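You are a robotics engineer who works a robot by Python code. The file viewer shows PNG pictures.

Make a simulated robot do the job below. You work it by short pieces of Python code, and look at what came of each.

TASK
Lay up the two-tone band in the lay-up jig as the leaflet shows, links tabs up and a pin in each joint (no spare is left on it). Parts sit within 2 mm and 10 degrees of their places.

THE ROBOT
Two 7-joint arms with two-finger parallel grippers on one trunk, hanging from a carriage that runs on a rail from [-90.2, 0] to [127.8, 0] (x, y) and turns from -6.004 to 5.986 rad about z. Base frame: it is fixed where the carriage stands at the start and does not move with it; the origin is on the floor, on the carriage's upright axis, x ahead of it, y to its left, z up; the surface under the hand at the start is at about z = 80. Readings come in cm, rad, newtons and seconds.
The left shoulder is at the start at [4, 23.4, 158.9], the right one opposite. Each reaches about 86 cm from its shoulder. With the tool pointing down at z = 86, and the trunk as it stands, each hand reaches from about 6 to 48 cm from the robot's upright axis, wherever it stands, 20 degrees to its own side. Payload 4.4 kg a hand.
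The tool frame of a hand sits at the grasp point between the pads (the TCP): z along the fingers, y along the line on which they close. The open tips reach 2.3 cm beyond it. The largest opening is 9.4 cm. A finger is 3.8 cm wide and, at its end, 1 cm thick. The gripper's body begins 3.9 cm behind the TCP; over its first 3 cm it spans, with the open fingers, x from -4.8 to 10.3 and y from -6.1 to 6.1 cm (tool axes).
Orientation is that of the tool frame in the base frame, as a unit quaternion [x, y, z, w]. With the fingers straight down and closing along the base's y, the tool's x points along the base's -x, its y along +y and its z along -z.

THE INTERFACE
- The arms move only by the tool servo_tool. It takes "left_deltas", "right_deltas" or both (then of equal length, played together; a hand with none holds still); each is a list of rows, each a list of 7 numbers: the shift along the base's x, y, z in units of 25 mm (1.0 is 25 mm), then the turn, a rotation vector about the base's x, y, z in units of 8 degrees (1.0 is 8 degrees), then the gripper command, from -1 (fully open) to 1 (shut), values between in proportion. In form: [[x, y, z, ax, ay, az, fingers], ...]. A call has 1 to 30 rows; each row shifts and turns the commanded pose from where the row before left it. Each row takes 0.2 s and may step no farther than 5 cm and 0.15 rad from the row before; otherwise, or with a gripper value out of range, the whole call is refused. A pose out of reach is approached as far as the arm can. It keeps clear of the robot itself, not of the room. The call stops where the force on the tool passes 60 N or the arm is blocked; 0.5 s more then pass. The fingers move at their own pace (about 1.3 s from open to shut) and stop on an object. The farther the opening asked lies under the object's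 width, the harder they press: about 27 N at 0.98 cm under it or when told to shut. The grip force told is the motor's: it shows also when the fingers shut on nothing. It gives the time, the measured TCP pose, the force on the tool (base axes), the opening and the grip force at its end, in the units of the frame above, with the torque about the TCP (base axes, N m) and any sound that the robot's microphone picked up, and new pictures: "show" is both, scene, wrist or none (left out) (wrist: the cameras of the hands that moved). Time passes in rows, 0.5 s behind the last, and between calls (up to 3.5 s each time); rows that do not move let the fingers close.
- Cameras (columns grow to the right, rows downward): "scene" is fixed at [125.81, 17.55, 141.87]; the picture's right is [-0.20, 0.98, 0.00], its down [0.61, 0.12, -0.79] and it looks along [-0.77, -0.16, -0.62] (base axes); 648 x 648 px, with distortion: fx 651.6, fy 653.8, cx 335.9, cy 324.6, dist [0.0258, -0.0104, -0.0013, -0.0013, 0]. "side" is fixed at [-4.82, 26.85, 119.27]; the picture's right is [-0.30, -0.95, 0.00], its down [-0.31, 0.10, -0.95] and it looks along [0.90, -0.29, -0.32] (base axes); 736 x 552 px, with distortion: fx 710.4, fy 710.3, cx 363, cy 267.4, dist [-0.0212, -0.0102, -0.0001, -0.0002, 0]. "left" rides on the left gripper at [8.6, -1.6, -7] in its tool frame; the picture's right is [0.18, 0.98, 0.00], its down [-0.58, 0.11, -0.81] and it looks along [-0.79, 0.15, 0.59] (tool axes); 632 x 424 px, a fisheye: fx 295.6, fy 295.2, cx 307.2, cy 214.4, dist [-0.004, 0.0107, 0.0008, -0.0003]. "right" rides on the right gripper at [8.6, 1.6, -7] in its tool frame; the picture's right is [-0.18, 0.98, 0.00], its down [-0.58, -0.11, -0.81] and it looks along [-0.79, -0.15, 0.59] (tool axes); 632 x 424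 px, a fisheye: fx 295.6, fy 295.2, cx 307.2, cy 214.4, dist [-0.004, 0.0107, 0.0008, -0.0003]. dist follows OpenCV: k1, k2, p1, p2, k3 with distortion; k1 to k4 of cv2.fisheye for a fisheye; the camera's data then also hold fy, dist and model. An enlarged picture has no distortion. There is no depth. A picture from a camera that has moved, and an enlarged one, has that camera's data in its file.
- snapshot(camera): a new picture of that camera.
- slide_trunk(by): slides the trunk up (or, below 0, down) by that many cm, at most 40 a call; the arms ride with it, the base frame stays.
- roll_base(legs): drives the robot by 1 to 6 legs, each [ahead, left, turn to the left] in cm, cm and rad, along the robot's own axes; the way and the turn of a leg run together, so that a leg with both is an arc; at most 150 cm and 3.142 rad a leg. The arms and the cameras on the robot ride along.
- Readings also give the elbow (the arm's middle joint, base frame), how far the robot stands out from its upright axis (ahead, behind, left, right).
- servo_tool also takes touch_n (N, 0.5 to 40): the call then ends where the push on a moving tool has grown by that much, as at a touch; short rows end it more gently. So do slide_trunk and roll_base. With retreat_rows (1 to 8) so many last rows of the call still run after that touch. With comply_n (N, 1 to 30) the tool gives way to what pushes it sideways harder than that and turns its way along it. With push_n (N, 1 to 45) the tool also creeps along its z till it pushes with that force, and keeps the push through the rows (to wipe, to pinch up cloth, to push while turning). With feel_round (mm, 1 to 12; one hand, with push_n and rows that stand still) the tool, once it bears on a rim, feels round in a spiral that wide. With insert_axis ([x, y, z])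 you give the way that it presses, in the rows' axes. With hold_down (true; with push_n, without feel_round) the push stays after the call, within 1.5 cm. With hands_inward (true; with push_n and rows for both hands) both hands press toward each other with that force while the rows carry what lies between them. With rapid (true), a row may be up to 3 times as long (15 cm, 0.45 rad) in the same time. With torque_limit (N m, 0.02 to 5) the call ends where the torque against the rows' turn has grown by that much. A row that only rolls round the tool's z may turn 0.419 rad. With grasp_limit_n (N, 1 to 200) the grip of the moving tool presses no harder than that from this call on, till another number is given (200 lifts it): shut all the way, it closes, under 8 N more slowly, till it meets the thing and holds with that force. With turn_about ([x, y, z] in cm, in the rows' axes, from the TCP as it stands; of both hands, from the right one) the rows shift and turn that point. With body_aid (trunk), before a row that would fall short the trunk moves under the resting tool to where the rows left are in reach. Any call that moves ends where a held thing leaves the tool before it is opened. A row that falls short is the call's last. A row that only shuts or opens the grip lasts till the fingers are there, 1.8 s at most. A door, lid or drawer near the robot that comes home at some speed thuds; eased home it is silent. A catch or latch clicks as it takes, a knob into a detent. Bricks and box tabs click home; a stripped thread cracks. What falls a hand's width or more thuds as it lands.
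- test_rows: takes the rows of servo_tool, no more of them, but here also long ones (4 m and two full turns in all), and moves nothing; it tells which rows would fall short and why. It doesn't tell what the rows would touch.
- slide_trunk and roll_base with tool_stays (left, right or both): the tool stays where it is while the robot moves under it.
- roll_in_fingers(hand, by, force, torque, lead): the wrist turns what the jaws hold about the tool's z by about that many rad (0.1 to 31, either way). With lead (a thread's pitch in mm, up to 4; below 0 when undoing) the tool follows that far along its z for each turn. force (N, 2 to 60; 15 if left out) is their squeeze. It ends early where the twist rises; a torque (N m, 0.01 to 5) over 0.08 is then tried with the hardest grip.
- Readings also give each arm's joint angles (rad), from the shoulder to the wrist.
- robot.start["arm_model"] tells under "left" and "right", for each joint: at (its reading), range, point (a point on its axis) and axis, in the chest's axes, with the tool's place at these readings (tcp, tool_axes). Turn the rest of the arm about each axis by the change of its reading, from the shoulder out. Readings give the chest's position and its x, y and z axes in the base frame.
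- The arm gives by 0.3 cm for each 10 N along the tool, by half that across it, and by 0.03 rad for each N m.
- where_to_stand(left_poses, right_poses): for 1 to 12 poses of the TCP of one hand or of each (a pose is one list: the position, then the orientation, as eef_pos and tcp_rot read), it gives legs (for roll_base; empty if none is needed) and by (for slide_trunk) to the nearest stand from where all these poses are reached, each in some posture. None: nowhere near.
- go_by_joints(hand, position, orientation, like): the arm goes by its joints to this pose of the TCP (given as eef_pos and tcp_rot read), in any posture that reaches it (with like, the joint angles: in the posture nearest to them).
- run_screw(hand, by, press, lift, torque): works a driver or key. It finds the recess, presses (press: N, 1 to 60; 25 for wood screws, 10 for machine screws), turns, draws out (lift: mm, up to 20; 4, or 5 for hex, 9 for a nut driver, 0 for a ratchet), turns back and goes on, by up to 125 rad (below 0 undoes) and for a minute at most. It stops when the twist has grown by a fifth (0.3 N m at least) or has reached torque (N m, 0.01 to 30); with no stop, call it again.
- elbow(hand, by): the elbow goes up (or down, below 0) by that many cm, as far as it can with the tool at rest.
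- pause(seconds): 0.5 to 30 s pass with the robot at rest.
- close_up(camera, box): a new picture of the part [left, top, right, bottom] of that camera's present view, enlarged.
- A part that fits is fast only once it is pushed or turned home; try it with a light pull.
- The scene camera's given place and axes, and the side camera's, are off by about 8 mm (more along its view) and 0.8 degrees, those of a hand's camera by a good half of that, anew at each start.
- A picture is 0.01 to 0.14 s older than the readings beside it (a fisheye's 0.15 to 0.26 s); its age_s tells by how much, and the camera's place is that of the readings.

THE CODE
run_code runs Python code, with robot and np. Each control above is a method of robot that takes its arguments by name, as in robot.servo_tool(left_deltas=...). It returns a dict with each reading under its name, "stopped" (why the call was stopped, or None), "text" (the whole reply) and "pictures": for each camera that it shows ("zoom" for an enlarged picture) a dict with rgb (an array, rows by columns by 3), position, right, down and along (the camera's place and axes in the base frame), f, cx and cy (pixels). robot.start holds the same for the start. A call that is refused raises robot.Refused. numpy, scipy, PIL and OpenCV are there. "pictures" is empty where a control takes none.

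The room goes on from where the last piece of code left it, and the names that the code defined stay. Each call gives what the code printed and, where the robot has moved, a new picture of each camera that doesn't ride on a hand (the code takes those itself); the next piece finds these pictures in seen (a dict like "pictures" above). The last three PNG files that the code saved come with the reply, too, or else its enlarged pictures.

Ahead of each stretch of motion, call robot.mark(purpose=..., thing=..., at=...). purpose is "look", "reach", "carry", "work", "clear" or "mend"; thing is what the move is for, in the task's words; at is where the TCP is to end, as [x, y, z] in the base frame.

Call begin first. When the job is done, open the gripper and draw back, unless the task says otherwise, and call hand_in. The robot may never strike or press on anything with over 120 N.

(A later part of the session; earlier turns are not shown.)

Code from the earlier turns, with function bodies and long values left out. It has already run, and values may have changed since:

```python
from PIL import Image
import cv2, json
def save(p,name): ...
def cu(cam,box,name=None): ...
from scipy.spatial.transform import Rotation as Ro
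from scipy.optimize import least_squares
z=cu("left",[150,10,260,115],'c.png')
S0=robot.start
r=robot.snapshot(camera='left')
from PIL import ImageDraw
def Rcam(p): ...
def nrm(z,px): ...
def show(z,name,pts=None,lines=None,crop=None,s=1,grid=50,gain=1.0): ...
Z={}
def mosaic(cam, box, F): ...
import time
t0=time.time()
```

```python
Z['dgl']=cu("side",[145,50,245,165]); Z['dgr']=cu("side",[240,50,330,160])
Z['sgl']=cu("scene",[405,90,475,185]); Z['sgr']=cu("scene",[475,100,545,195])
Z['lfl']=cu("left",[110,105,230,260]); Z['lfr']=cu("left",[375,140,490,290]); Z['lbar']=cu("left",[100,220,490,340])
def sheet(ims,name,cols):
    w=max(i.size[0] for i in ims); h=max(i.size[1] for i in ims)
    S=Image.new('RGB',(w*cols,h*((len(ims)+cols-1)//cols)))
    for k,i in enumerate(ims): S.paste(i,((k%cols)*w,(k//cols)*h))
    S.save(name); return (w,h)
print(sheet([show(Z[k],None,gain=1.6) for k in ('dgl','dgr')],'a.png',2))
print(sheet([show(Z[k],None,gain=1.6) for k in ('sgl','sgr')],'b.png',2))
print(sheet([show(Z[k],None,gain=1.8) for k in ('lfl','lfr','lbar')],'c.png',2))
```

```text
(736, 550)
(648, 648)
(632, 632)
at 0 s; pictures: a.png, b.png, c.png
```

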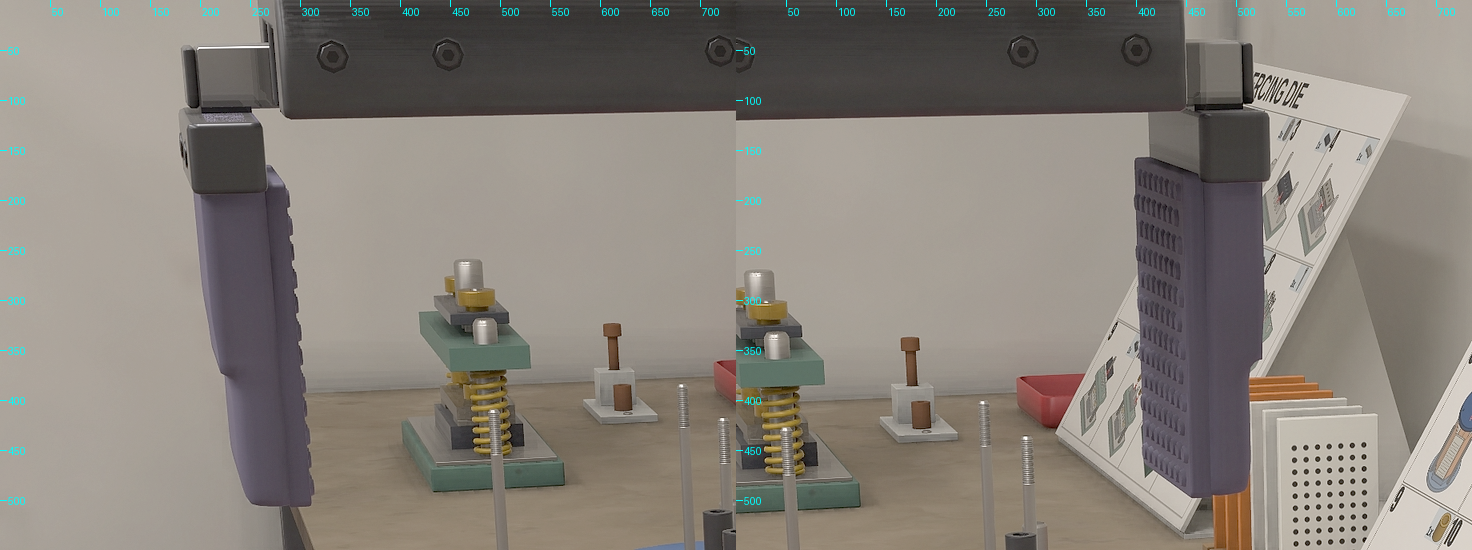

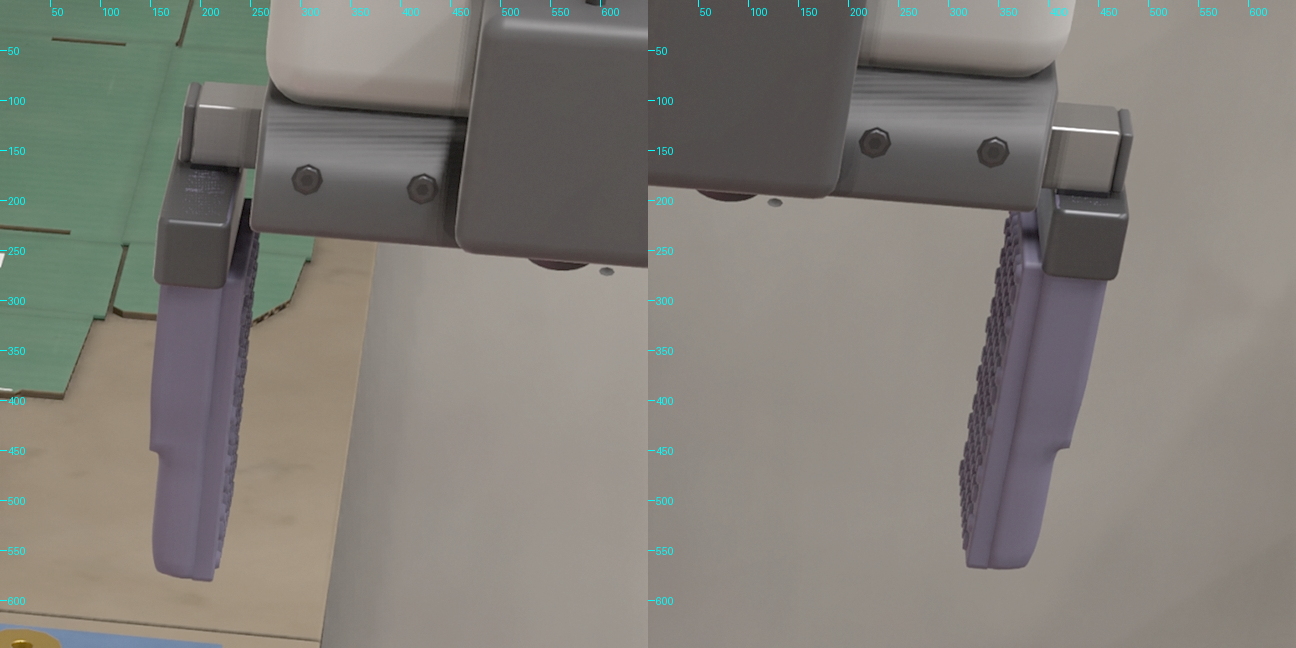

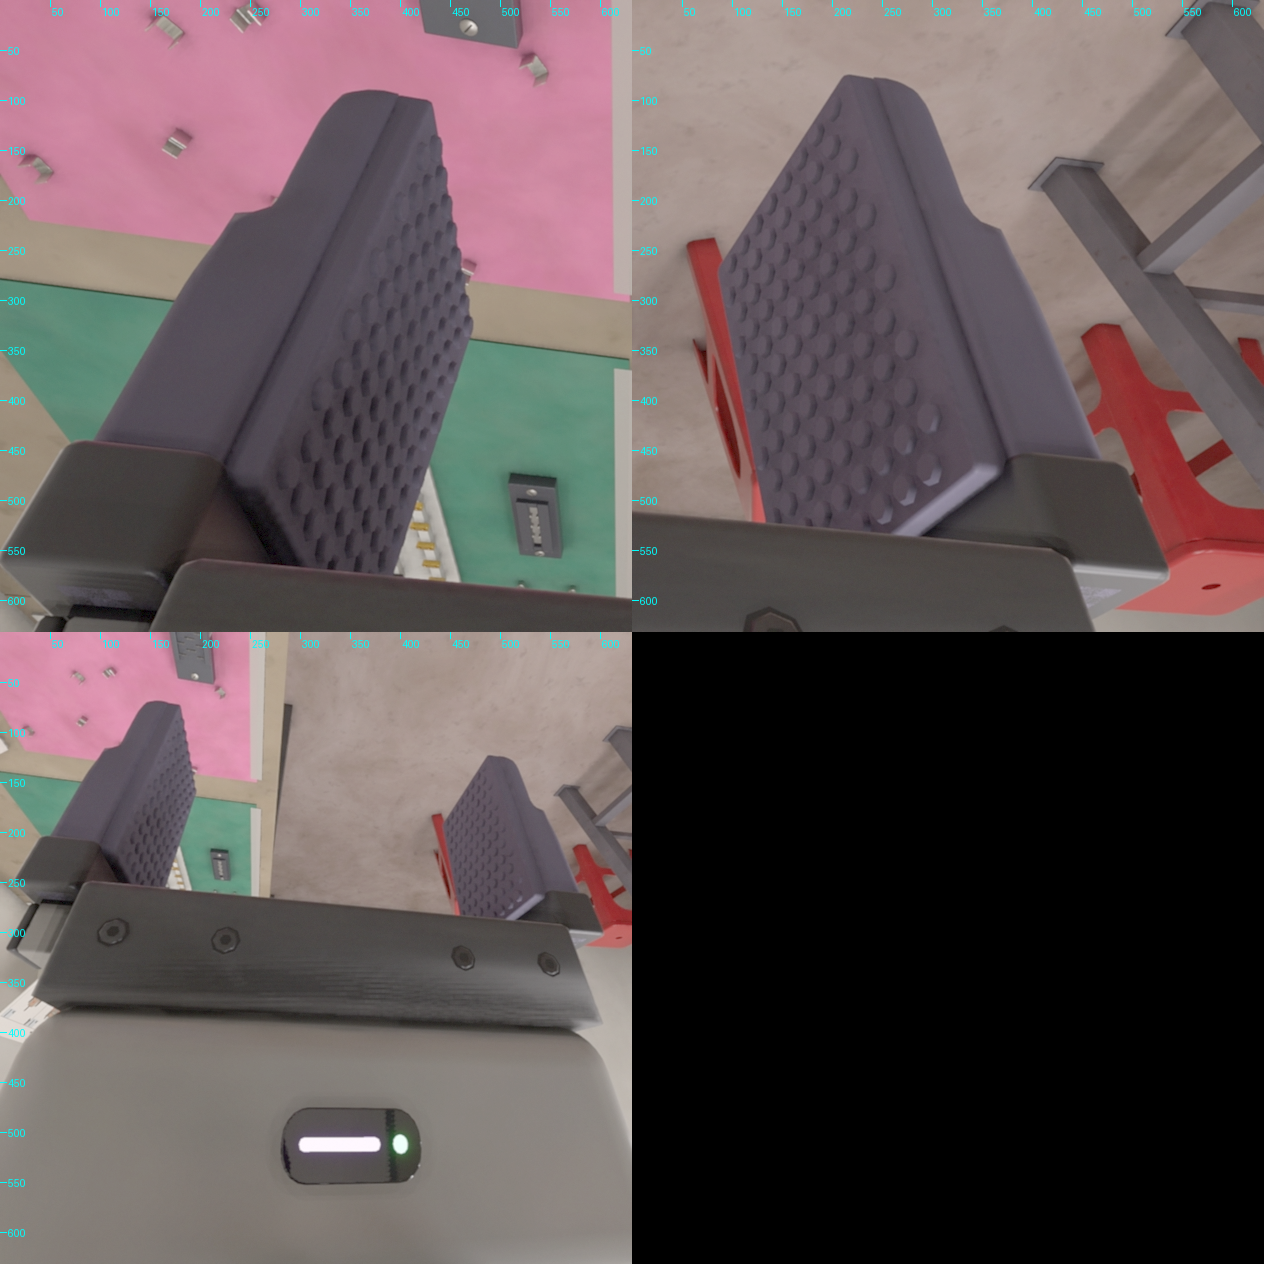

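```python
def disp(X,Y,x0,y0,s): return ((X+0.5)/s-0.5+x0,(Y+0.5)/s-0.5+y0)
# ---------- generic bundle ----------
PAR={}; PRI={}
def par(n,v,sig=None): 
    PAR[n]=np.atleast_1d(np.array(v,float))
    if sig is not None: PRI[n]=(PAR[n].copy(),np.ones_like(PAR[n])*sig)
POSE={}  # id -> (pos, R)
def addpose(i,r,hand='left'):
    POSE[i]=(np.array(r[hand+'_eef_pos'],float),Ro.from_quat(r[hand+'_tcp_rot']).as_matrix())
    par('dp_%s'%i,np.zeros(6),np.array([.05,.05,.05,.002,.002,.002]))
def pose(P,i):
    p,R=POSE[i]; d=P['dp_%s'%i]; return p+d[:3],Ro.from_rotvec(d[3:]).as_matrix()@R
addpose(0,S0)
FIX={c:(S0['pictures'][c]['position'].copy(),Rcam(S0['pictures'][c])) for c in('scene','side')}
pl=S0['pictures']['left']; p0,R0=POSE[0]
HE=(R0.T@(pl['position']-p0),R0.T@Rcam(pl)); print(HE)
par('scene',np.zeros(6),np.array([.6,.6,.8,.012,.012,.012])); par('side',np.zeros(6),np.array([.6,.6,.8,.012,.012,.012])); par('left',np.zeros(6),np.array([.35,.35,.45,.007,.007,.007]))
def campose(P,cam,i=None):
    d=P[cam]
    if cam=='left':
        p,R=pose(P,i); t=HE[0]+HE[1]@d[:3]; Rc=HE[1]@Ro.from_rotvec(d[3:]).as_matrix(); return p+R@t,R@Rc
    t,Rc=FIX[cam]; return t+Rc@d[:3],Rc@Ro.from_rotvec(d[3:]).as_matrix()
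def proj(P,z,X):
    t,R=campose(P,z['cam'],z.get('pose')); q=(np.asarray(X,float)-t)@R
    return q[...,:2]/q[...,2:]*z['f']+np.array([z['cx'],z['cy']])
def ray(P,z,px):
    t,R=campose(P,z['cam'],z.get('pose')); n=nrm(z,px); d=R@np.array([n[0],n[1],1.]); return t,d/np.linalg.norm(d)
def onz(P,z,px,h):
    t,d=ray(P,z,px); return t+d*(h-t[2])/d[2]
for k in Z: Z[k]['cam']={'s':'scene','d':'side','l':'left'}[k[0]]; Z[k]['pose']=0
def Rz(a): c,s=np.cos(a),np.sin(a); return np.array([[c,-s,0],[s,c,0],[0,0,1]])
def J(P,u,v,w):
    j=P['jig']; return np.array([j[0],j[1],P['zmat'][0]+P['jh'][0]])+Rz(j[2])@np.array([u,v,w])
par('jig',[61,6.5,0]); par('zmat',80.1); par('jh',1.0)
for n,v in dict(jL=6,jv0=-2,jv1=2,su=5,sw=.05,rL=3.8,rvi=1.3,rvo=1.8,rh=.3,rc=.08,pitch=1.3,bh=.25,bvi=.55,bvm=.45,bvo=1.25).items(): par(n,v)
for n,v in dict(gx=2,gy1=2.4,gy2=4.4,gz=-4.5).items(): par(n,v)
par('xt',1.4); par('yp',4.75,.05); par('zt',2.3,.04)
OBS=[]
def ob(k,px,fn,sig=1.0,tag=''): OBS.append((k,np.array(px,float),fn,sig,tag))
def G(i,f): return lambda P:(lambda pr:pr[0]+pr[1]@np.array(f({k:v[0] for k,v in P.items()})))(pose(P,i))
def JJ(f): return lambda P:J(P,*f({k:v[0] for k,v in P.items()}))
D={'sj':(170,110,2.5),'dj':(170,90,2.8),'lj':(240,140,2.5),'sm':(0,0,.6),'dm':(0,0,.55)}
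def oj(k,XY,f,sig=1.0,tag=''): ob(k,disp(*XY,*D[k]),JJ(f),sig,tag)
cor={(-1,0):dict(sj=(329,66),dj=(1064,829),lj=(65,80)),(-1,1):dict(sj=(724,119),dj=(508,917),lj=(401,151)),(1,0):dict(sj=(59,982),dj=(525,44),lj=(229,1024)),(1,1):dict(sj=(496,1047),dj=(31,112),lj=(484,1068))}
for (a,b),d in cor.items():
    for k,XY in d.items(): oj(k,XY,lambda p,a=a,b=b:(a*p['jL'],p['jv%d'%b],0),1.2,'cor')
bot={(-1,0):dict(dj=(1062,985),lj=(95,45)),(-1,1):dict(dj=(505,1075),lj=(418,118)),(1,0):dict(sj=(57,1076)),(1,1):dict(sj=(493,1141),dj=(31,255))}
for (a,b),d in bot.items():
    for k,XY in d.items(): oj(k,XY,lambda p,a=a,b=b:(a*p['jL'],p['jv%d'%b],-p['jh']),1.5,'bot')
par('sv',0)
for a,d in {-1:dict(sj=(514,129),dj=(754,811),lj=(239,184)),1:dict(sj=(290,950),dj=(304,105),lj=(349,1011))}.items():
    for k,XY in d.items(): oj(k,XY,lambda p,a=a:(a*p['su'],p['sv'],p['sw']),0.7,'screw')
# rails (a: end, b: side, kind)
rl=[('sj',1,-1,'to',(123,762)),('sj',1,-1,'ti',(180,768)),('sj',1,-1,'bo',(123,782)),('sj',1,-1,'bi',(188,791)),('sj',-1,-1,'to',(289,205)),('sj',-1,-1,'ti',(343,212)),
('sj',1,1,'to',(536,820)),('sj',1,1,'bo',(535,842)),('sj',1,1,'bi',(470,833)),('sj',1,1,'ti',(477,812)),('sj',-1,1,'to',(675,259)),('sj',-1,1,'ti',(620,253)),
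('dj',-1,-1,'to',(934,613)),('dj',-1,-1,'bo',(934,652)),('dj',-1,-1,'bi',(853,664)),('dj',-1,-1,'ti',(864,624)),('dj',1,-1,'to',(611,145)),('dj',1,-1,'ti',(546,154)),
('dj',-1,1,'to',(411,695)),('dj',-1,1,'bo',(411,733)),('dj',-1,1,'bi',(495,720)),('dj',-1,1,'ti',(484,684)),('dj',1,1,'to',(123,212)),('dj',1,1,'ti',(190,203))]
for k,a,b,kind,XY in rl:
    oj(k,XY,lambda p,a=a,b=b,kind=kind:(a*p['rL'],b*{'to':p['rvo'],'bo':p['rvo'],'bi':p['rvi'],'ti':p['rvi']+p['rc']}[kind],p['rh'] if kind[0]=='t' else 0),.8,'rail')
def ribs(k,pts,us,vf):
    for XY,u in zip(pts,us): oj(k,XY,lambda p,u=u:(u*p['pitch'],vf(p),p['bh']),.8,'rib')
U6=np.arange(6)-2.5;U5=np.arange(5)-2.
ribs('sj',[(414,267),(390,355),(364,446),(339,539),(312,634),(285,731)],U6,lambda p:-p['bvi'])
ribs('sj',[(338,257),(313,346),(287,437),(260,529),(232,623),(204,719)],U6,lambda p:-p['bvo'])
ribs('sj',[(405,312),(381,402),(355,493),(329,587),(303,683)],U5,lambda p:-p['bvm'])
ribs('sj',[(510,326),(486,416),(461,508),(437,602),(411,698)],U5,lambda p:p['bvm'])
ribs('sj',[(526,283),(502,372),(477,463),(453,556),(428,651),(402,747)],U6,lambda p:p['bvi'])
ribs('dj',[(559,191),(609,265),(660,342),(713,421),(768,502),(824,585)],-U6,lambda p:-p['bvo'])
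ribs('dj',[(462,204),(512,279),(562,356),(614,435),(667,516),(722,600)],-U6,lambda p:-p['bvi'])
ribs('dj',[(482,243),(532,319),(583,397),(635,477),(689,559)],-U5,lambda p:-p['bvm'])
ribs('dj',[(350,262),(399,338),(448,417),(498,497),(551,580)],-U5,lambda p:p['bvm'])
ribs('dj',[(323,224),(370,300),(419,378),(469,457),(520,538),(573,622)],-U6,lambda p:p['bvi'])
# mat corners
for n,(a,b,g) in dict(m0=((470,32),(1324,545),(40,-20)),m1=((1133,114),(334,747),(40,12)),m2=((21,796),(698,32),(85,-20)),m3=((978,963),(42,110),(85,12))).items():
    par(n,g)
    for k,XY in(('sm',a),('dm',b)): ob(k,disp(*XY,*D[k]),lambda P,n=n:np.r_[P[n],P['zmat']],2,'mat')
for n,(a,b) in dict(k0=((873,202),(560,484)),k1=((894,182),(564,520)),k2=((879,230),(523,463)),k3=((520,134),(1043,433)),k4=((496,181),(987,382))).items():
    par(n,[48,0,80.5])
    for k,XY in(('sm',a),('dm',b)): ob(k,disp(*XY,*D[k]),lambda P,n=n:P[n],2,'rack')
# gripper
for k,px,sx,y in [('dgl',(333,56),1,'+2'),('dgl',(448,54),1,'+1'),('dgl',(720,50),1,'-1'),('dgr',(287,51),1,'-1'),('dgr',(401,49),1,'-2'),('sgl',(307,180),-1,'-2'),('sgl',(422,188),-1,'-1'),('sgr',(227,142),-1,'+1'),('sgr',(345,152),-1,'+2'),('lbar',(113,299),1,'-2'),('lbar',(226,308),1,'-1'),('lbar',(463,326),1,'+1'),('lbar',(549,332),1,'+2')]:
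    ob(k,px,G(0,lambda p,sx=sx,y=y:(sx*p['gx'],int(y[0]+'1')*p['gy'+y[1]],p['gz'])),1.2,'gs')
for k,px,sx,sy in [('lfl',(432,101),1,-1),('lfl',(473,330),-1,-1),('lfr',(212,75),1,1),('lfr',(88,268),-1,1),('dgl',(310,505),1,1),('dgr',(456,496),1,-1),('dgr',(406,466),-1,-1),('sgl',(213,580),-1,-1),('sgr',(320,567),-1,1)]:
    ob(k,px,G(0,lambda p,sx=sx,sy=sy:(sx*p['xt'],sy*p['yp'],p['zt'])),4,'tip')
EXTRA=[]
def solve(free=None,obs=None,verbose=True):
    obs=OBS if obs is None else obs
    names=list(PAR) if free is None else free
    def unpack(x):
        P=dict(PAR);i=0
        for n in names: P[n]=x[i:i+len(PAR[n])]; i+=len(PAR[n])
        return P
    def res(x):
        P=unpack(x); cache={}; out=[]
        for k,px,fn,sig,tag in obs:
            z=Z[k]; key=(z['cam'],z.get('pose'))
            if key not in cache: cache[key]=campose(P,*key)
            t,R=cache[key]; q=(fn(P)-t)@R
            out.append((q[:2]/q[2]*z['f']+(z['cx'],z['cy'])-px)/sig)
        out+=[(P[n]-PRI[n][0])/PRI[n][1] for n in names if n in PRI]
        out+=[np.atleast_1d(e(P)) for e in EXTRA]
        return np.concatenate(out)
    s=least_squares(res,np.concatenate([PAR[n] for n in names]),x_scale='jac',loss='soft_l1',f_scale=2)
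    PAR.update(unpack(s.x)); cov=np.linalg.pinv(s.jac.T@s.jac); sd=np.sqrt(np.diag(cov)); SD={};i=0
    for n in names: SD[n]=sd[i:i+len(PAR[n])]; i+=len(PAR[n])
    if verbose:
        r=s.fun[:2*len(obs)].reshape(-1,2); tags={}
        for o,e in zip(obs,r): tags.setdefault((o[4],o[0]),[]).append(e*o[3])
        print('; '.join('%s/%s %.1f'%(k[0],k[1],np.sqrt(np.mean(np.square(v)))) for k,v in tags.items()))
    return SD
SD=solve()
np.set_printoptions(precision=4)
for n in PAR: print(n,PAR[n],SD[n])
```

```text
(array([ 8.424, -1.576, -7.076]), array([[ 0.184, -0.579, -0.794],
       [ 0.983,  0.11 ,  0.148],
       [ 0.002, -0.808,  0.59 ]]))
cor/sj 0.9; cor/dj 1.0; cor/lj 0.6; bot/dj 0.7; bot/lj 0.6; bot/sj 0.5; screw/sj 0.1; screw/dj 0.2; screw/lj 0.3; rail/sj 0.5; rail/dj 0.4; rib/sj 0.2; rib/dj 0.2; mat/sm 1.1; mat/dm 0.9; rack/sm 0.6; rack/dm 0.4; gs/dgl 0.4; gs/dgr 0.2; gs/sgl 0.5; gs/sgr 0.4; gs/lbar 0.3; tip/lfl 1.2; tip/lfr 1.1; tip/dgl 0.3; tip/dgr 1.8; tip/sgl 0.9; tip/sgr 1.7
dp_0 [ 0.0026 -0.0008  0.0008 -0.0013 -0.0005  0.0005] [0.0498 0.0497 0.0497 0.0014 0.0018 0.0019]
scene [-0.149   0.0641  0.8     0.0136  0.0206 -0.0029] [0.2671 0.2063 0.532  0.002  0.0029 0.0023]
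side [-0.259  -0.1048 -0.5042 -0.0012 -0.004  -0.0015] [0.207  0.1148 0.4142 0.0012 0.0031 0.0015]
left [ 0.3489 -0.277  -0.5017 -0.0011  0.0008 -0.0066] [0.0275 0.0564 0.0997 0.0029 0.0024 0.0022]
jig [63.7829  6.5827 -0.0004] [0.1206 0.1149 0.0033]
zmat [80.3614] [0.2265]
jh [1.1785] [0.0183]
jL [5.924] [0.0423]
jv0 [-1.8512] [0.0168]
jv1 [1.857] [0.0164]
su [5.2773] [0.0376]
sw [0.0657] [0.0112]
rL [3.5808] [0.0257]
rvi [1.2205] [0.0118]
rvo [1.782] [0.0135]
rh [0.2894] [0.009]
rc [0.07] [0.0103]
pitch [1.1957] [0.0086]
bh [0.2959] [0.0079]
bvi [0.5089] [0.0049]
bvm [0.4756] [0.005]
bvo [1.2097] [0.01]
gx [2.6528] [0.064]
gy1 [2.148] [0.0171]
gy2 [3.9154] [0.0292]
gz [-4.7812] [0.068]
xt [1.8416] [0.0358]
yp [4.7581] [0.0341]
zt [2.2988] [0.0397]
sv [-0.0018] [0.0074]
m0 [ 42.3872 -17.1968] [0.1678 0.2802]
m1 [42.374  13.0272] [0.1211 0.0911]
m2 [ 85.1334 -17.2206] [0.2737 0.2897]
m3 [85.1581 13.0141] [0.2432 0.13  ]
k0 [51.3374  3.2044 80.8168] [0.111  0.1372 0.2256]
k1 [49.6875  3.7507 80.6916] [0.1121 0.1349 0.2268]
k2 [52.9328  3.7748 80.7032] [0.1097 0.1332 0.2262]
k3 [ 49.7074 -12.4613  80.6992] [0.1438 0.2414 0.2282]
k4 [ 52.9821 -12.4609  80.7024] [0.1432 0.2403 0.2281]
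at 0 s; pictures: none, as the robot has not moved
```

```python
rough={'S0':(634,320),'S1':(774,416),'S2':(1008,405),'S3':(923,583),'S4':(600,530),'S5':(487,541),'S6':(385,668),'S7':(630,684),'S8':(461,766),'S9':(139,702),'S10':(522,862),'S11':(703,880),
'G0':(900,240),'G1':(971,248),'G2':(721,325),'G3':(480,362)}
LK={n:onz(PAR,Z['sm'],disp(*v,0,0,.6),PAR['zmat'][0]+.3) for n,v in rough.items()}
for n in LK: print(n,LK[n])
def crops(k,pts,half=45,s=4,lines=None,gain=1.2):
    ims=[];org={}
    for n,X in pts.items():
        c=np.round(proj(PAR,Z[k],X)).astype(int)-half; org[n]=c
        I=show(Z[k],None,crop=[c[0],c[1],c[0]+2*half,c[1]+2*half],s=s,grid=0,gain=gain,lines=None if lines is None else lines[n]); ImageDraw.Draw(I).text((4,4),n,fill=(255,255,0)); ims.append(I)
    return ims,org
ims,ORGs=crops('sm',LK,40,4); sheet(ims,'a.png',4)
ims,ORGd=crops('dm',LK,40,4); sheet(ims,'b.png',4)
```

```text
S0 [60.171  -4.4746 80.6614]
S1 [64.2635  2.0298 80.6614]
S2 [61.9529 10.4225 80.6614]
S3 [71.2068  8.8709 80.6614]
S4 [71.0309 -2.6344 80.6614]
S5 [72.3075 -6.3264 80.6614]
S6 [78.3378 -7.791  80.6614]
S7 [77.3984  0.2592 80.6614]
S8 [81.6007 -4.0553 80.6614]
S9 [ 81.2241 -15.0497  80.6614]
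S10 [84.6335 -1.0729 80.6614]
S11 [84.1817  4.4626 80.6614]
G0 [53.3314  4.7133 80.6614]
G1 [53.2474  7.6083 80.6614]
G2 [59.7756 -1.1117 80.6614]
G3 [63.6396 -9.5183 80.6614]
at 0 s; pictures: a.png, b.png
```

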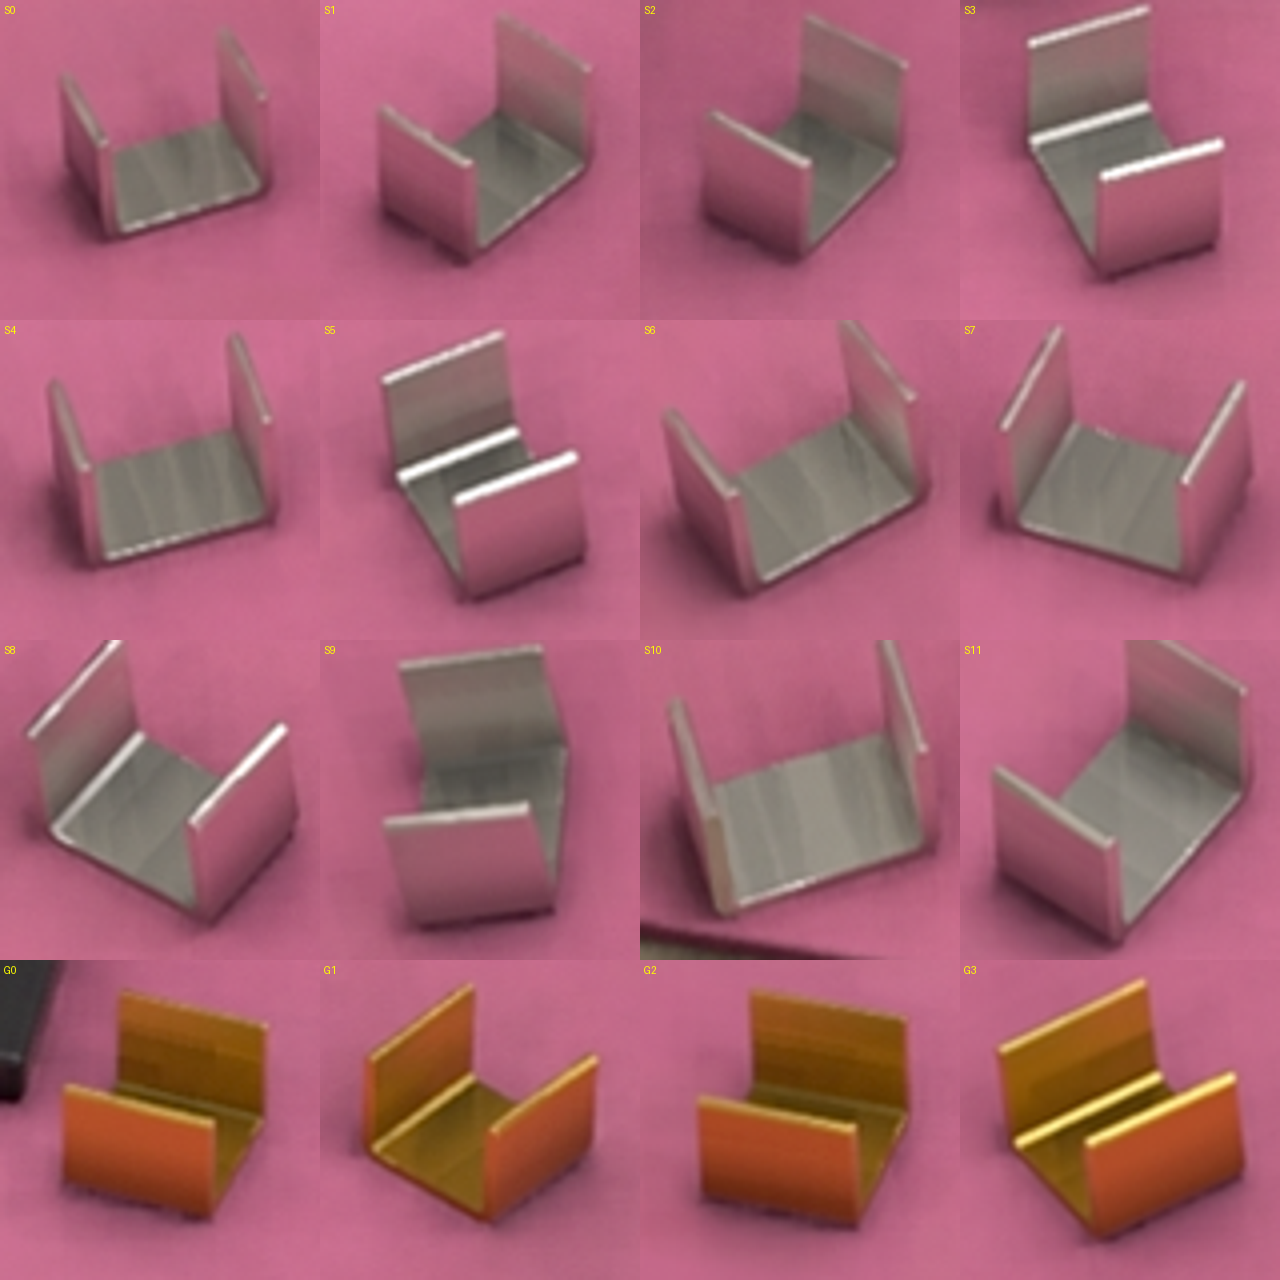

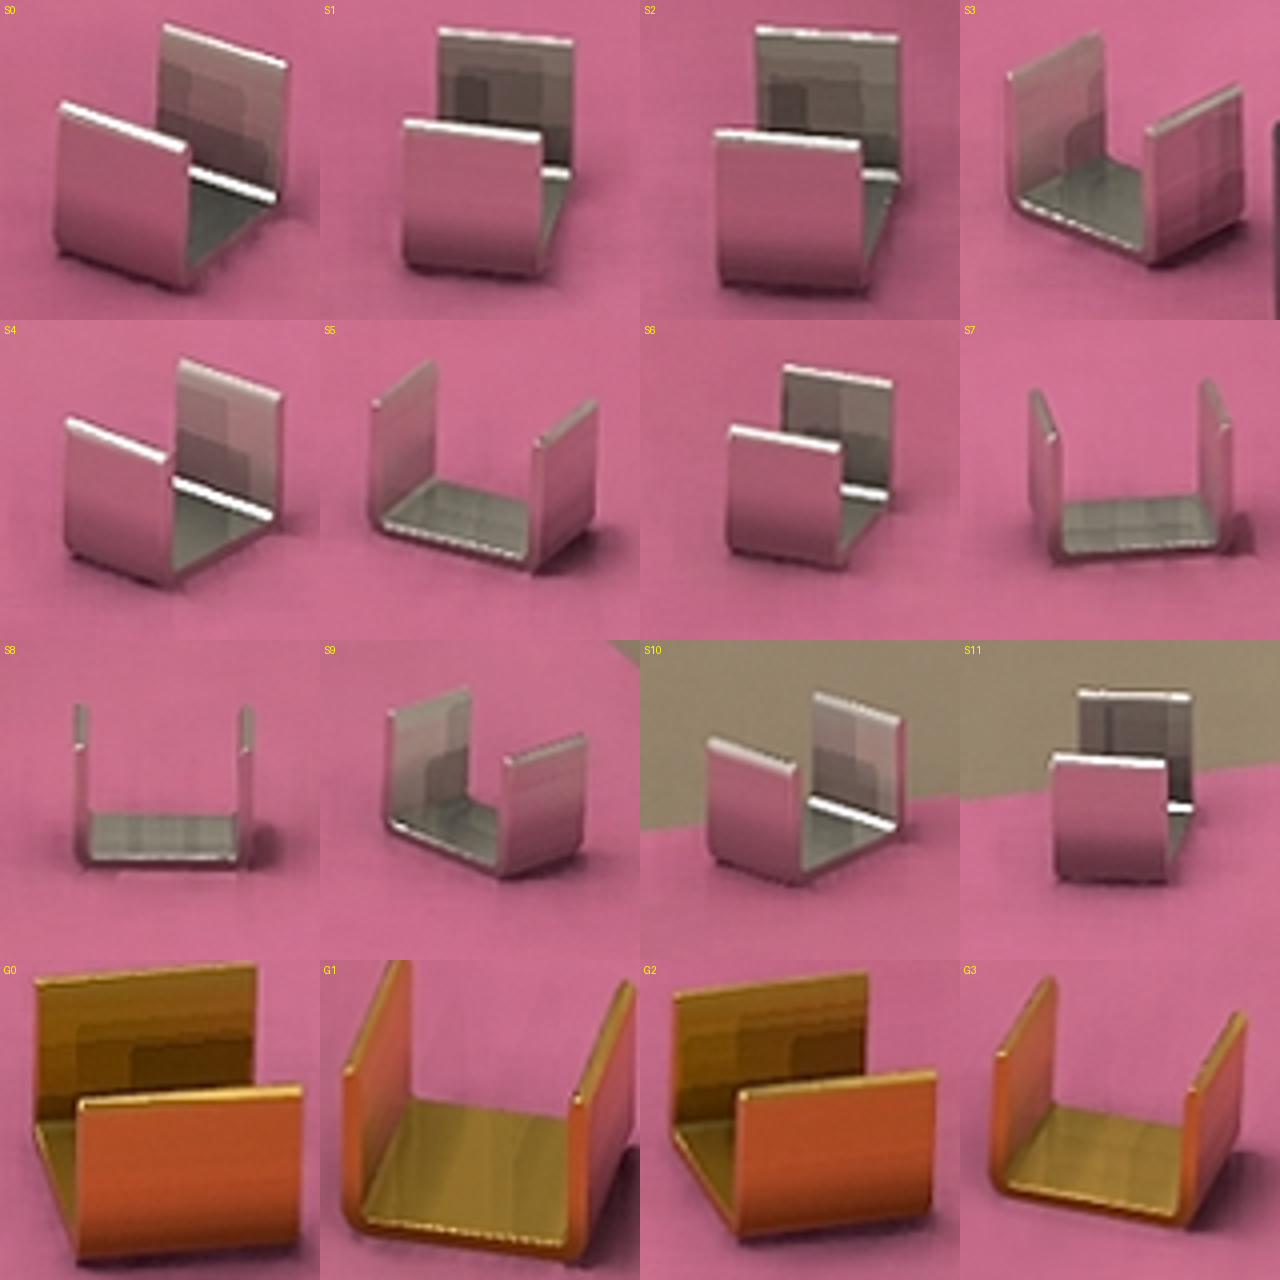

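```python
N=None
sc={'S0':[(65,73),(105,143),(224,30),(264,97)],'S1':[(382,107),(471,164),(500,15),(589,69)],'S2':[(711,113),(808,164),(806,16),(906,66)],'S3':[(1029,45),(1149,8),(1101,178),(1223,143)],
'S4':[(54,380),(89,468),(234,334),(268,419)],'S5':[(383,382),(503,333),(455,502),(577,455)],'S6':[(669,410),(735,494),N,(912,398)],'S7':[(1003,429),(1060,328),(1185,484),(1243,382)],
'S8':[(30,736),N,(193,825),(285,726)],'S9':[(400,665),(542,648),(385,825),(528,806)],'S10':[(675,700),(712,812),N,(922,749)],'S11':[(996,768),(1114,843),N,(1245,691)],
'G0':[(66,1087),(214,1124),(121,990),(267,1025)],'G1':[(369,1060),(472,985),(493,1133),(597,1057)],'G2':[(699,1099),(856,1129),(752,991),(906,1019)],'G3':[(1000,1051),(1145,981),(1088,1145),(1235,1075)]}
dc={'S0':[(61,104),(186,148),(164,26),(287,66)],'S1':[(404,123),(541,137),(439,31),(574,42)],'S2':[(715,133),(860,145),(756,30),(899,39)],'S3':[(1009,76),(1100,32),(1149,132),(1241,86)],
'S4':[(67,421),(168,459),(180,360),(282,397)],'S5':[(375,405),(434,360),(537,444),(595,400)],'S6':[(730,428),(840,447),(784,367),(892,383)],'S7':[(1035,390),(1053,437),(1208,380),(1226,426)],
'S8':[(80,705),(79,747),(248,706),(245,750)],'S9':[(390,713),(467,688),(508,762),(585,735)],'S10':[(708,741),(796,768),(815,693),(902,720)],'S11':[(1053,758),(1166,764),(1079,692),(1191,697)],
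'G0':[(36,981),(255,962),(80,1105),(302,1089)],'G1':[(349,1070),N,(578,1100),(630,981)],'G2':[(674,995),(867,971),(740,1096),(936,1074)],'G3':[(1000,1055),(1052,977),(1193,1092),(1243,1012)]}
def cell(XY,org): return np.array(disp(XY[0]%320,XY[1]%320,org[0],org[1],4))
par('Sd',[.96,.68,.75]); par('Gd',[.96,.92,.75])
def lcorner(P,n,a,b):
    l=P[n]; d=P[n[0]+'d']; return np.array([l[0],l[1],P['zmat'][0]+d[2]])+Rz(l[2])@np.array([a*d[0]/2,b*d[1]/2,0])
AB=[(1,1),(1,-1),(-1,1),(-1,-1)]
for n in LK:
    pts=[None if q is None else onz(PAR,Z['sm'],cell(q,ORGs[n]),PAR['zmat'][0]+.75) for q in sc[n]]
    t=(pts[1]-pts[0]) if pts[1] is not None else pts[3]-pts[2]
    yaw=(np.arctan2(t[1],t[0])+np.pi)%np.pi-np.pi/2
    c=(pts[0]+pts[3])/2
    par(n,[c[0],c[1],yaw])
    for k,lst,org in(('sm',sc[n],ORGs[n]),('dm',dc[n],ORGd[n])):
        for q in lst:
            if q is None: continue
            px=cell(q,org); e=[np.linalg.norm(proj(PAR,Z[k],lcorner(PAR,n,*ab))-px) for ab in AB]; ab=AB[int(np.argmin(e))]
            ob(k,px,lambda P,n=n,ab=ab:lcorner(P,n,*ab),.6,'link')
EXTRA.append(lambda P:(P['pitch']-1.2)/.002)
t0=time.time(); SD=solve(); print(time.time()-t0)
for n in ['scene','side','left','jig','zmat','jh','Sd','Gd','rvi','bvi','bvm','bh','rh','xt','yp','zt']: print(n,PAR[n],SD[n])
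for n in LK:
    e=[proj(PAR,Z[o[0]],o[2](PAR))-o[1] for o in OBS if o[4]=='link' and o[2].__defaults__[0]==n]
    print(n,PAR[n][:2],'yaw %.1f'%np.degrees(PAR[n][2]),'rms %.2f'%np.sqrt(np.mean(np.square(e))))
```

```text
cor/sj 0.9; cor/dj 1.0; cor/lj 0.6; bot/dj 0.9; bot/lj 0.6; bot/sj 0.6; screw/sj 0.2; screw/dj 0.3; screw/lj 0.3; rail/sj 0.6; rail/dj 0.4; rib/sj 0.2; rib/dj 0.2; mat/sm 1.0; mat/dm 1.2; rack/sm 0.5; rack/dm 0.4; gs/dgl 0.3; gs/dgr 0.2; gs/sgl 0.5; gs/sgr 0.4; gs/lbar 0.3; tip/lfl 1.1; tip/lfr 1.1; tip/dgl 0.4; tip/dgr 1.8; tip/sgl 0.9; tip/sgr 1.8; link/sm 0.2; link/dm 0.3
15.830403804779053
scene [-0.2157  0.0691  0.4903  0.0126  0.0206 -0.0028] [0.2225 0.1088 0.2026 0.001  0.0025 0.002 ]
side [-0.2593 -0.142  -0.7638 -0.0026 -0.0034 -0.001 ] [0.1842 0.0758 0.1722 0.0004 0.0029 0.0011]
left [ 0.3539 -0.2608 -0.5519 -0.0004  0.0005 -0.006 ] [0.0269 0.0526 0.0621 0.0027 0.0023 0.0021]
jig [63.8028  6.5291 -0.0008] [0.0898 0.0685 0.0031]
zmat [80.1958] [0.1066]
jh [1.1891] [0.0159]
Sd [0.9816 0.6713 0.772 ] [0.0042 0.0036 0.0143]
Gd [0.9903 0.9535 0.7758] [0.0065 0.0058 0.0143]
rvi [1.2263] [0.0088]
bvi [0.5113] [0.0037]
bvm [0.4778] [0.004]
bh [0.2971] [0.0077]
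rh [0.2907] [0.0088]
xt [1.8488] [0.0336]
yp [4.7753] [0.0227]
zt [2.2998] [0.0397]
S0 [60.044  -4.5734] yaw -54.1 rms 0.22
S1 [64.1964  1.9589] yaw -29.2 rms 0.18
S2 [61.8574 10.3794] yaw -25.4 rms 0.22
S3 [71.2066  8.8271] yaw 32.6 rms 0.29
S4 [70.9505 -2.7486] yaw -58.2 rms 0.27
S5 [72.3361 -6.4237] yaw 40.8 rms 0.29
S6 [78.3334 -7.9482] yaw -40.5 rms 0.20
S7 [77.3752  0.1637] yaw 81.0 rms 0.23
S8 [81.6378 -4.1557] yaw 69.8 rms 0.24
S9 [ 81.2906 -15.2274] yaw 21.1 rms 0.17
S10 [84.6548 -1.1755] yaw -57.6 rms 0.34
S11 [84.2316  4.3951] yaw -23.6 rms 0.25
G0 [53.2491  4.6598] yaw -9.1 rms 0.21
G1 [53.2101  7.55  ] yaw 58.6 rms 0.31
G2 [59.7552 -1.1796] yaw -3.9 rms 0.26
G3 [63.6793 -9.636 ] yaw 48.7 rms 0.29
at 0 s; pictures: none, as the robot has not moved
```

```python
rp={'P0':(433,131),'P1':(408,210),'P2':(672,103),'P3':(788,104),'P4':(810,148),'P5':(864,158),'P7':(374,378)}
PK={n:onz(PAR,Z['sm'],disp(*v,0,0,.6),PAR['zmat'][0]+.1) for n,v in rp.items()}
ims,OPs=crops('sm',PK,75,2.5); print(sheet(ims,'a.png',4))
ims,OPd=crops('dm',PK,125,2); print(sheet(ims,'b.png',3))
```

```text
(375, 375)
(500, 500)
at 0 s; pictures: a.png, b.png
```

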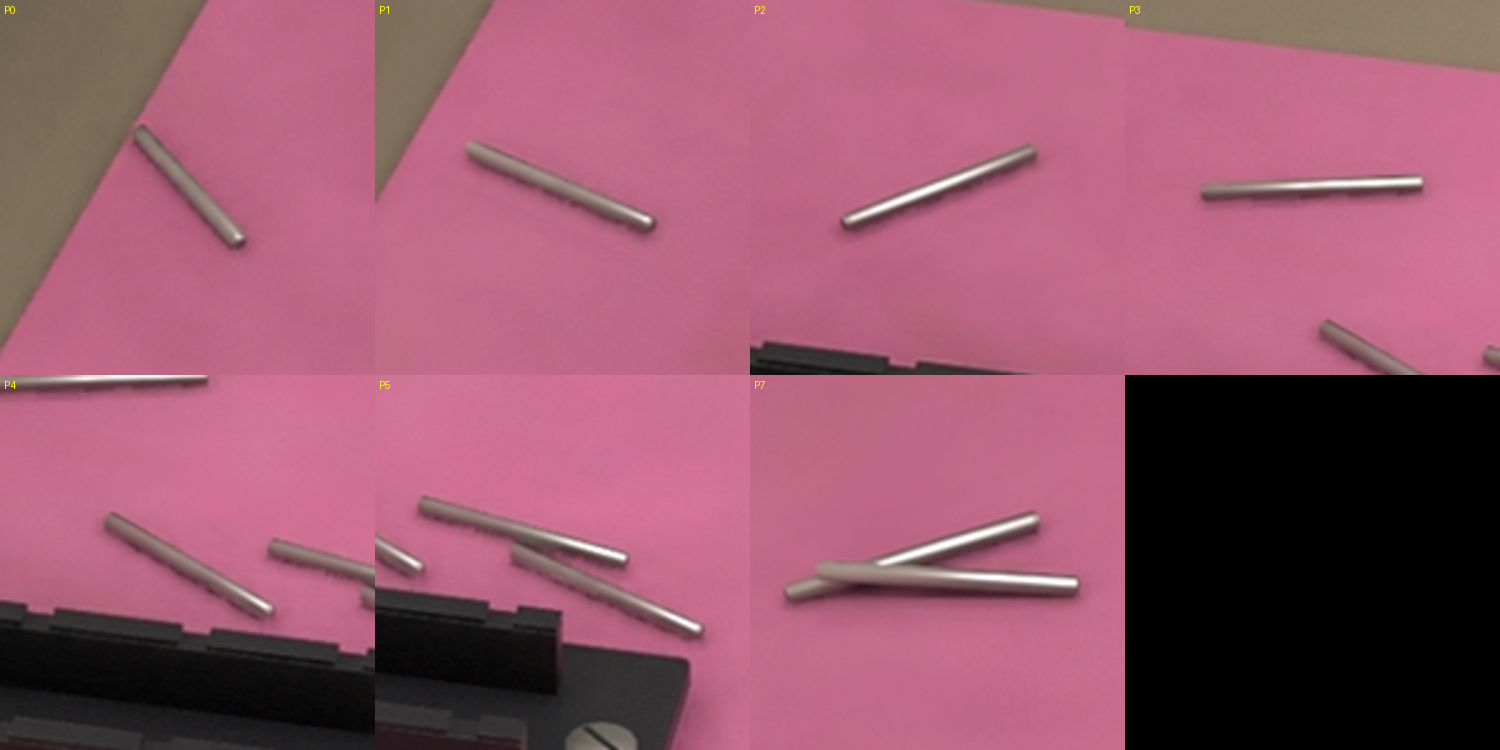

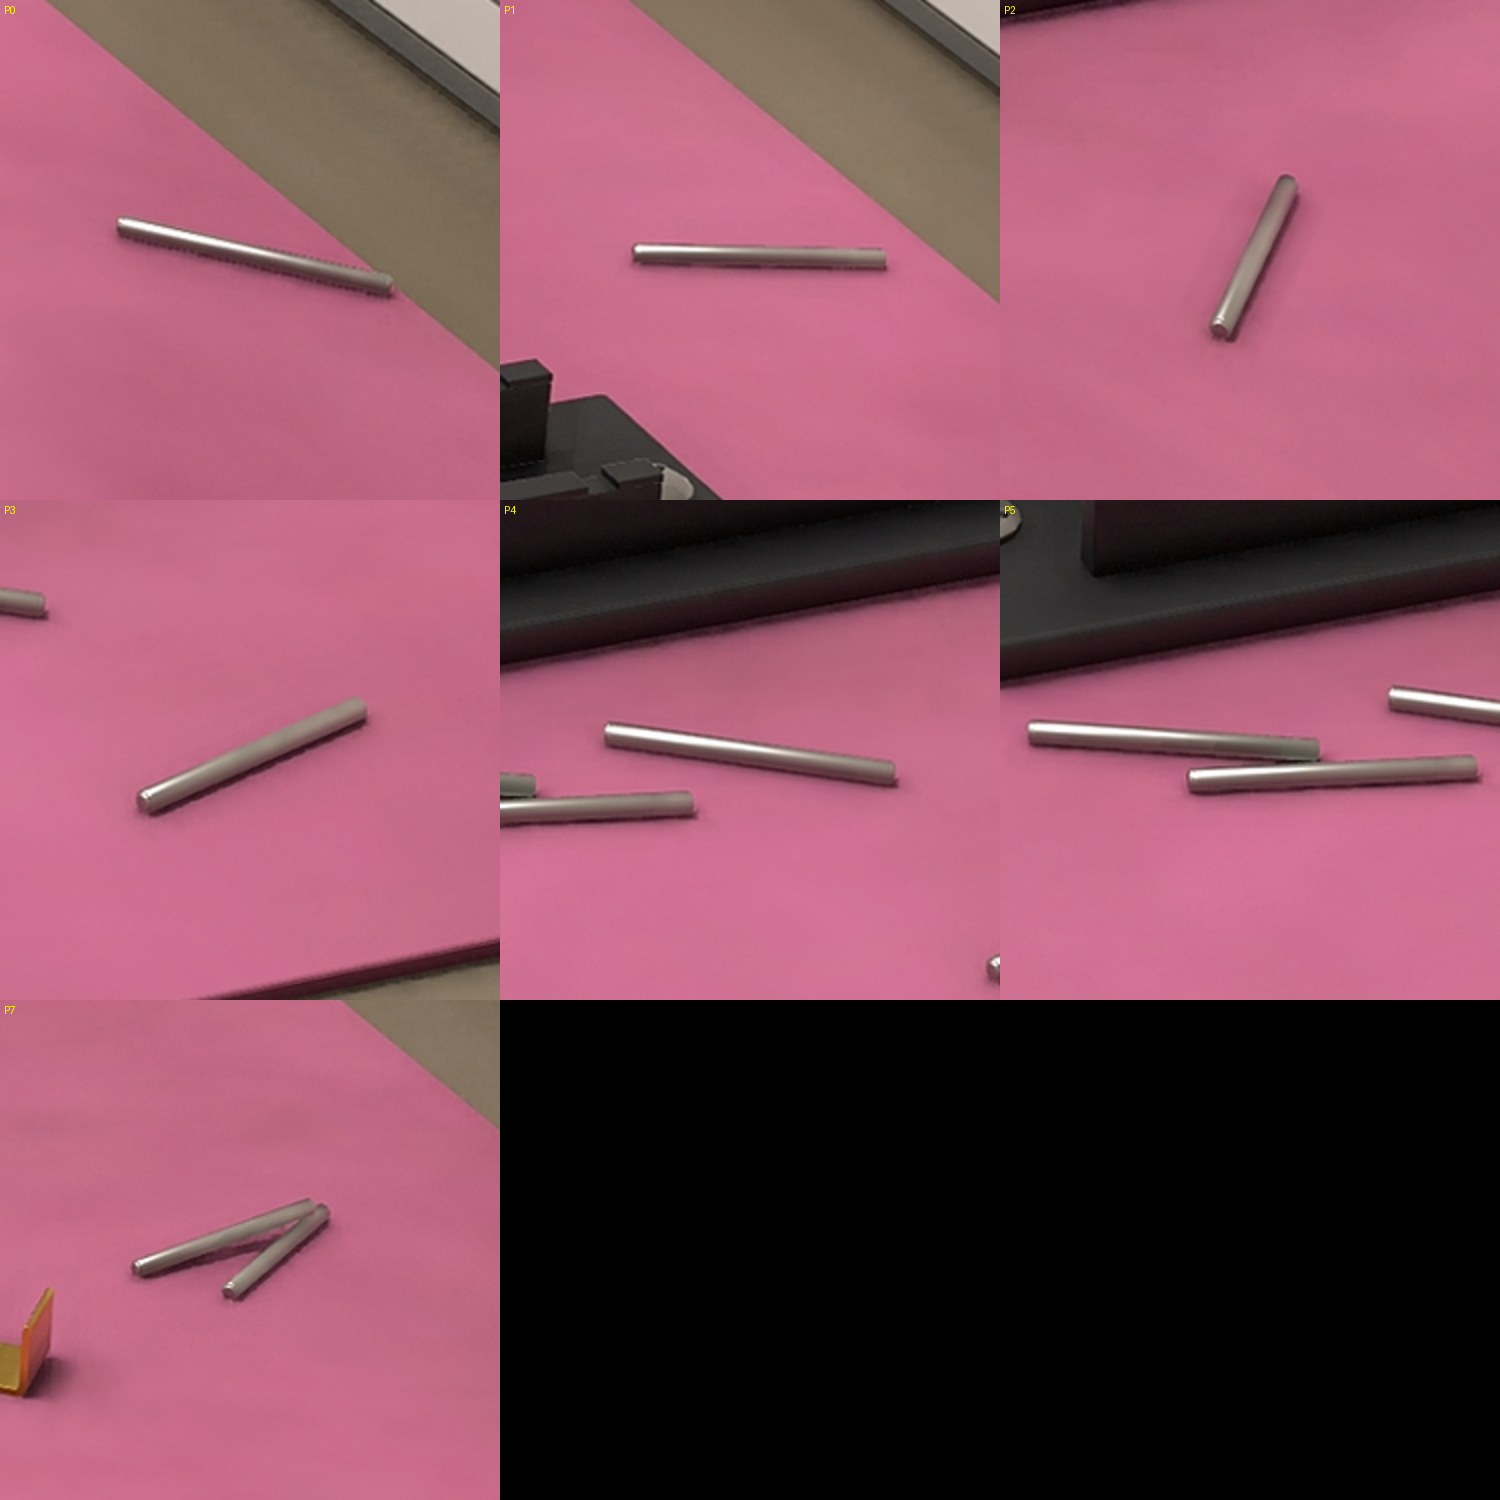

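```python
ps={'P0':('P0',(138,130),(239,242),(392,285),(118,226)),'P1':('P1',(469,148),(653,225),(886,259),(634,253)),'P2':('P2',(845,223),(1035,151),(1288,184),(1219,329)),
'P3':('P3',(1202,193),(1423,183),(364,708),(144,802)),'P4':('P4',(108,519),(271,611),(895,773),(606,733)),'P5':('P5',(420,504),(627,559),(1477,767),(1189,781)),'P6':('P5',(513,553),(702,631),(1319,750),(1029,732)),
'P7':('P7',(787,595),(1038,520),(324,1211),(229,1291)),'P8':('P7',(818,571),(1078,586),(311,1205),(137,1268))}
def tri(views,P=None):
    P=PAR if P is None else P
    A=np.zeros((3,3));b=np.zeros(3)
    for z,px in views:
        t,d=ray(P,z,px); M=np.eye(3)-np.outer(d,d); A+=M; b+=M@t
    X=np.linalg.solve(A,b); return X,[float(np.linalg.norm(proj(P,z,X)-px)) for z,px in views]
PINPX={}
for n,(o,s0,s1,d0,d1) in ps.items():
    PINPX[n]=[[('sm',np.array(disp(s[0]%375,s[1]%375,*OPs[o],2.5))),('dm',np.array(disp(d[0]%500,d[1]%500,*OPd[o],2)))] for s,d in((s0,d0),(s1,d1))]
def pins():
    out={}
    for n in PINPX:
        E=[tri([(Z[k],px) for k,px in v]) for v in PINPX[n]]; out[n]=np.array([E[0][0],E[1][0]])
    return out
PIN=pins()
for n,E in PIN.items():
    d=E[1]-E[0]; print(n,E[0],E[1],'L %.3f'%np.linalg.norm(d),'dir %.1f'%np.degrees(np.arctan2(d[1],d[0])))
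def ortho(z,x0,x1,y0,y1,h,ppc,P=None):
    P=PAR if P is None else P
    xs=np.arange(x0,x1,1/ppc); ys=np.arange(y1,y0,-1/ppc); X,Y=np.meshgrid(xs,ys)
    uv=proj(P,z,np.stack([X,Y,np.full_like(X,h)],-1)).astype(np.float32)
    return cv2.remap(z['rgb'],uv[...,0],uv[...,1],cv2.INTER_CUBIC)
im=ortho(Z['dm'],40,88,-23,15,80.3,30); I=Image.fromarray(im); d=ImageDraw.Draw(I)
T=lambda X:((X[0]-40)*30,(15-X[1])*30)
for n in LK: d.text(T(PAR[n]+np.array([0,1.2,0])),n,fill=(255,255,0)); d.polygon([T(lcorner(PAR,n,*ab)) for ab in[(1,1),(1,-1),(-1,-1),(-1,1)]],outline=(0,255,0))
for n,E in PIN.items(): d.text(T(E[1]),n,fill=(255,255,0)); d.line([T(E[0]),T(E[1])],fill=(0,255,0))
for x in range(40,88,5): d.text(T((x,15)),'|%d'%x,fill=(0,255,255))
for y in range(-20,15,5): d.text(T((40,y)),'-- %d'%y,fill=(0,255,255))
I.save('a.png')
# leaflet corners
for nm,a,b in [('leaf bottom -x',(405,30),(1387,512))]:
    print(nm,tri([(Z['sm'],disp(*a,0,0,.6)),(Z['dm'],disp(*b,0,0,.55))]))
print('screw in from-above',tri([(Z['sm'],disp(236,46,0,0,.6)),(Z['dm'],disp(1273,187,0,0,.55))]))
print('screw',tri([(Z['sm'],disp(103,148,0,0,.6)),(Z['dm'],disp(1130,34,0,0,.55))]))
print('screw',tri([(Z['sm'],disp(213,85,0,0,.6)),(Z['dm'],disp(1221,160,0,0,.55))]))
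print(onz(PAR,Z['dm'],disp(738,28,0,0,.55),80.),onz(PAR,Z['dm'],disp(1387,515,0,0,.55),80.))
print('rack top',tri([(Z['sm'],disp(863,171,0,0,.6)),(Z['dm'],disp(592,474,0,0,.55))]))
```

```text
P0 [ 49.0836 -17.2795  80.2789] [ 50.6922 -15.6032  80.2646] L 2.323 dir 46.2
P1 [ 54.8088 -16.774   80.2624] [ 55.6013 -14.5723  80.2713] L 2.340 dir 70.2
P2 [46.6448 -7.7193 80.2767] [44.9998 -6.1018 80.2771] L 2.307 dir 135.5
P3 [45.1891 -3.055  80.2605] [44.5647 -0.8113 80.2774] L 2.329 dir 105.6
P4 [47.211  -1.2871 80.2712] [48.4079  0.6968 80.2845] L 2.317 dir 58.9
P5 [47.3203  0.4454 80.2668] [47.8165  2.7229 80.2796] L 2.331 dir 77.7
P6 [47.9255  1.549  80.2593] [48.8272  3.6895 80.2793] L 2.323 dir 67.2
P7 [ 65.7272 -14.5593  80.2699] [ 64.3354 -12.6999  80.2793] L 2.323 dir 126.8
P8 [ 65.5582 -14.3031  80.4568] [ 65.0903 -12.0432  80.2781] L 2.315 dir 101.7
leaf bottom -x (array([ 43.0269, -20.1933,  80.3292]), [1.4317084500963788, 2.376080951583977])
screw in from-above (array([ 53.1585, -23.0792,  86.0174]), [0.15680314272706164, 0.20896165641296555])
screw (array([ 62.7028, -23.927 ,  87.8039]), [0.016966283679719, 0.018610791436908528])
screw (array([ 55.7313, -22.9677,  85.8924]), [0.0822353630604723, 0.1041900551172496])
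[ 85.4536 -19.5852  80.    ] [ 43.2734 -20.4195  80.    ]
rack top (array([50.3669,  2.5208, 81.4625]), [0.07983994888170771, 0.12079715810665703])
at 0 s; pictures: a.png
```

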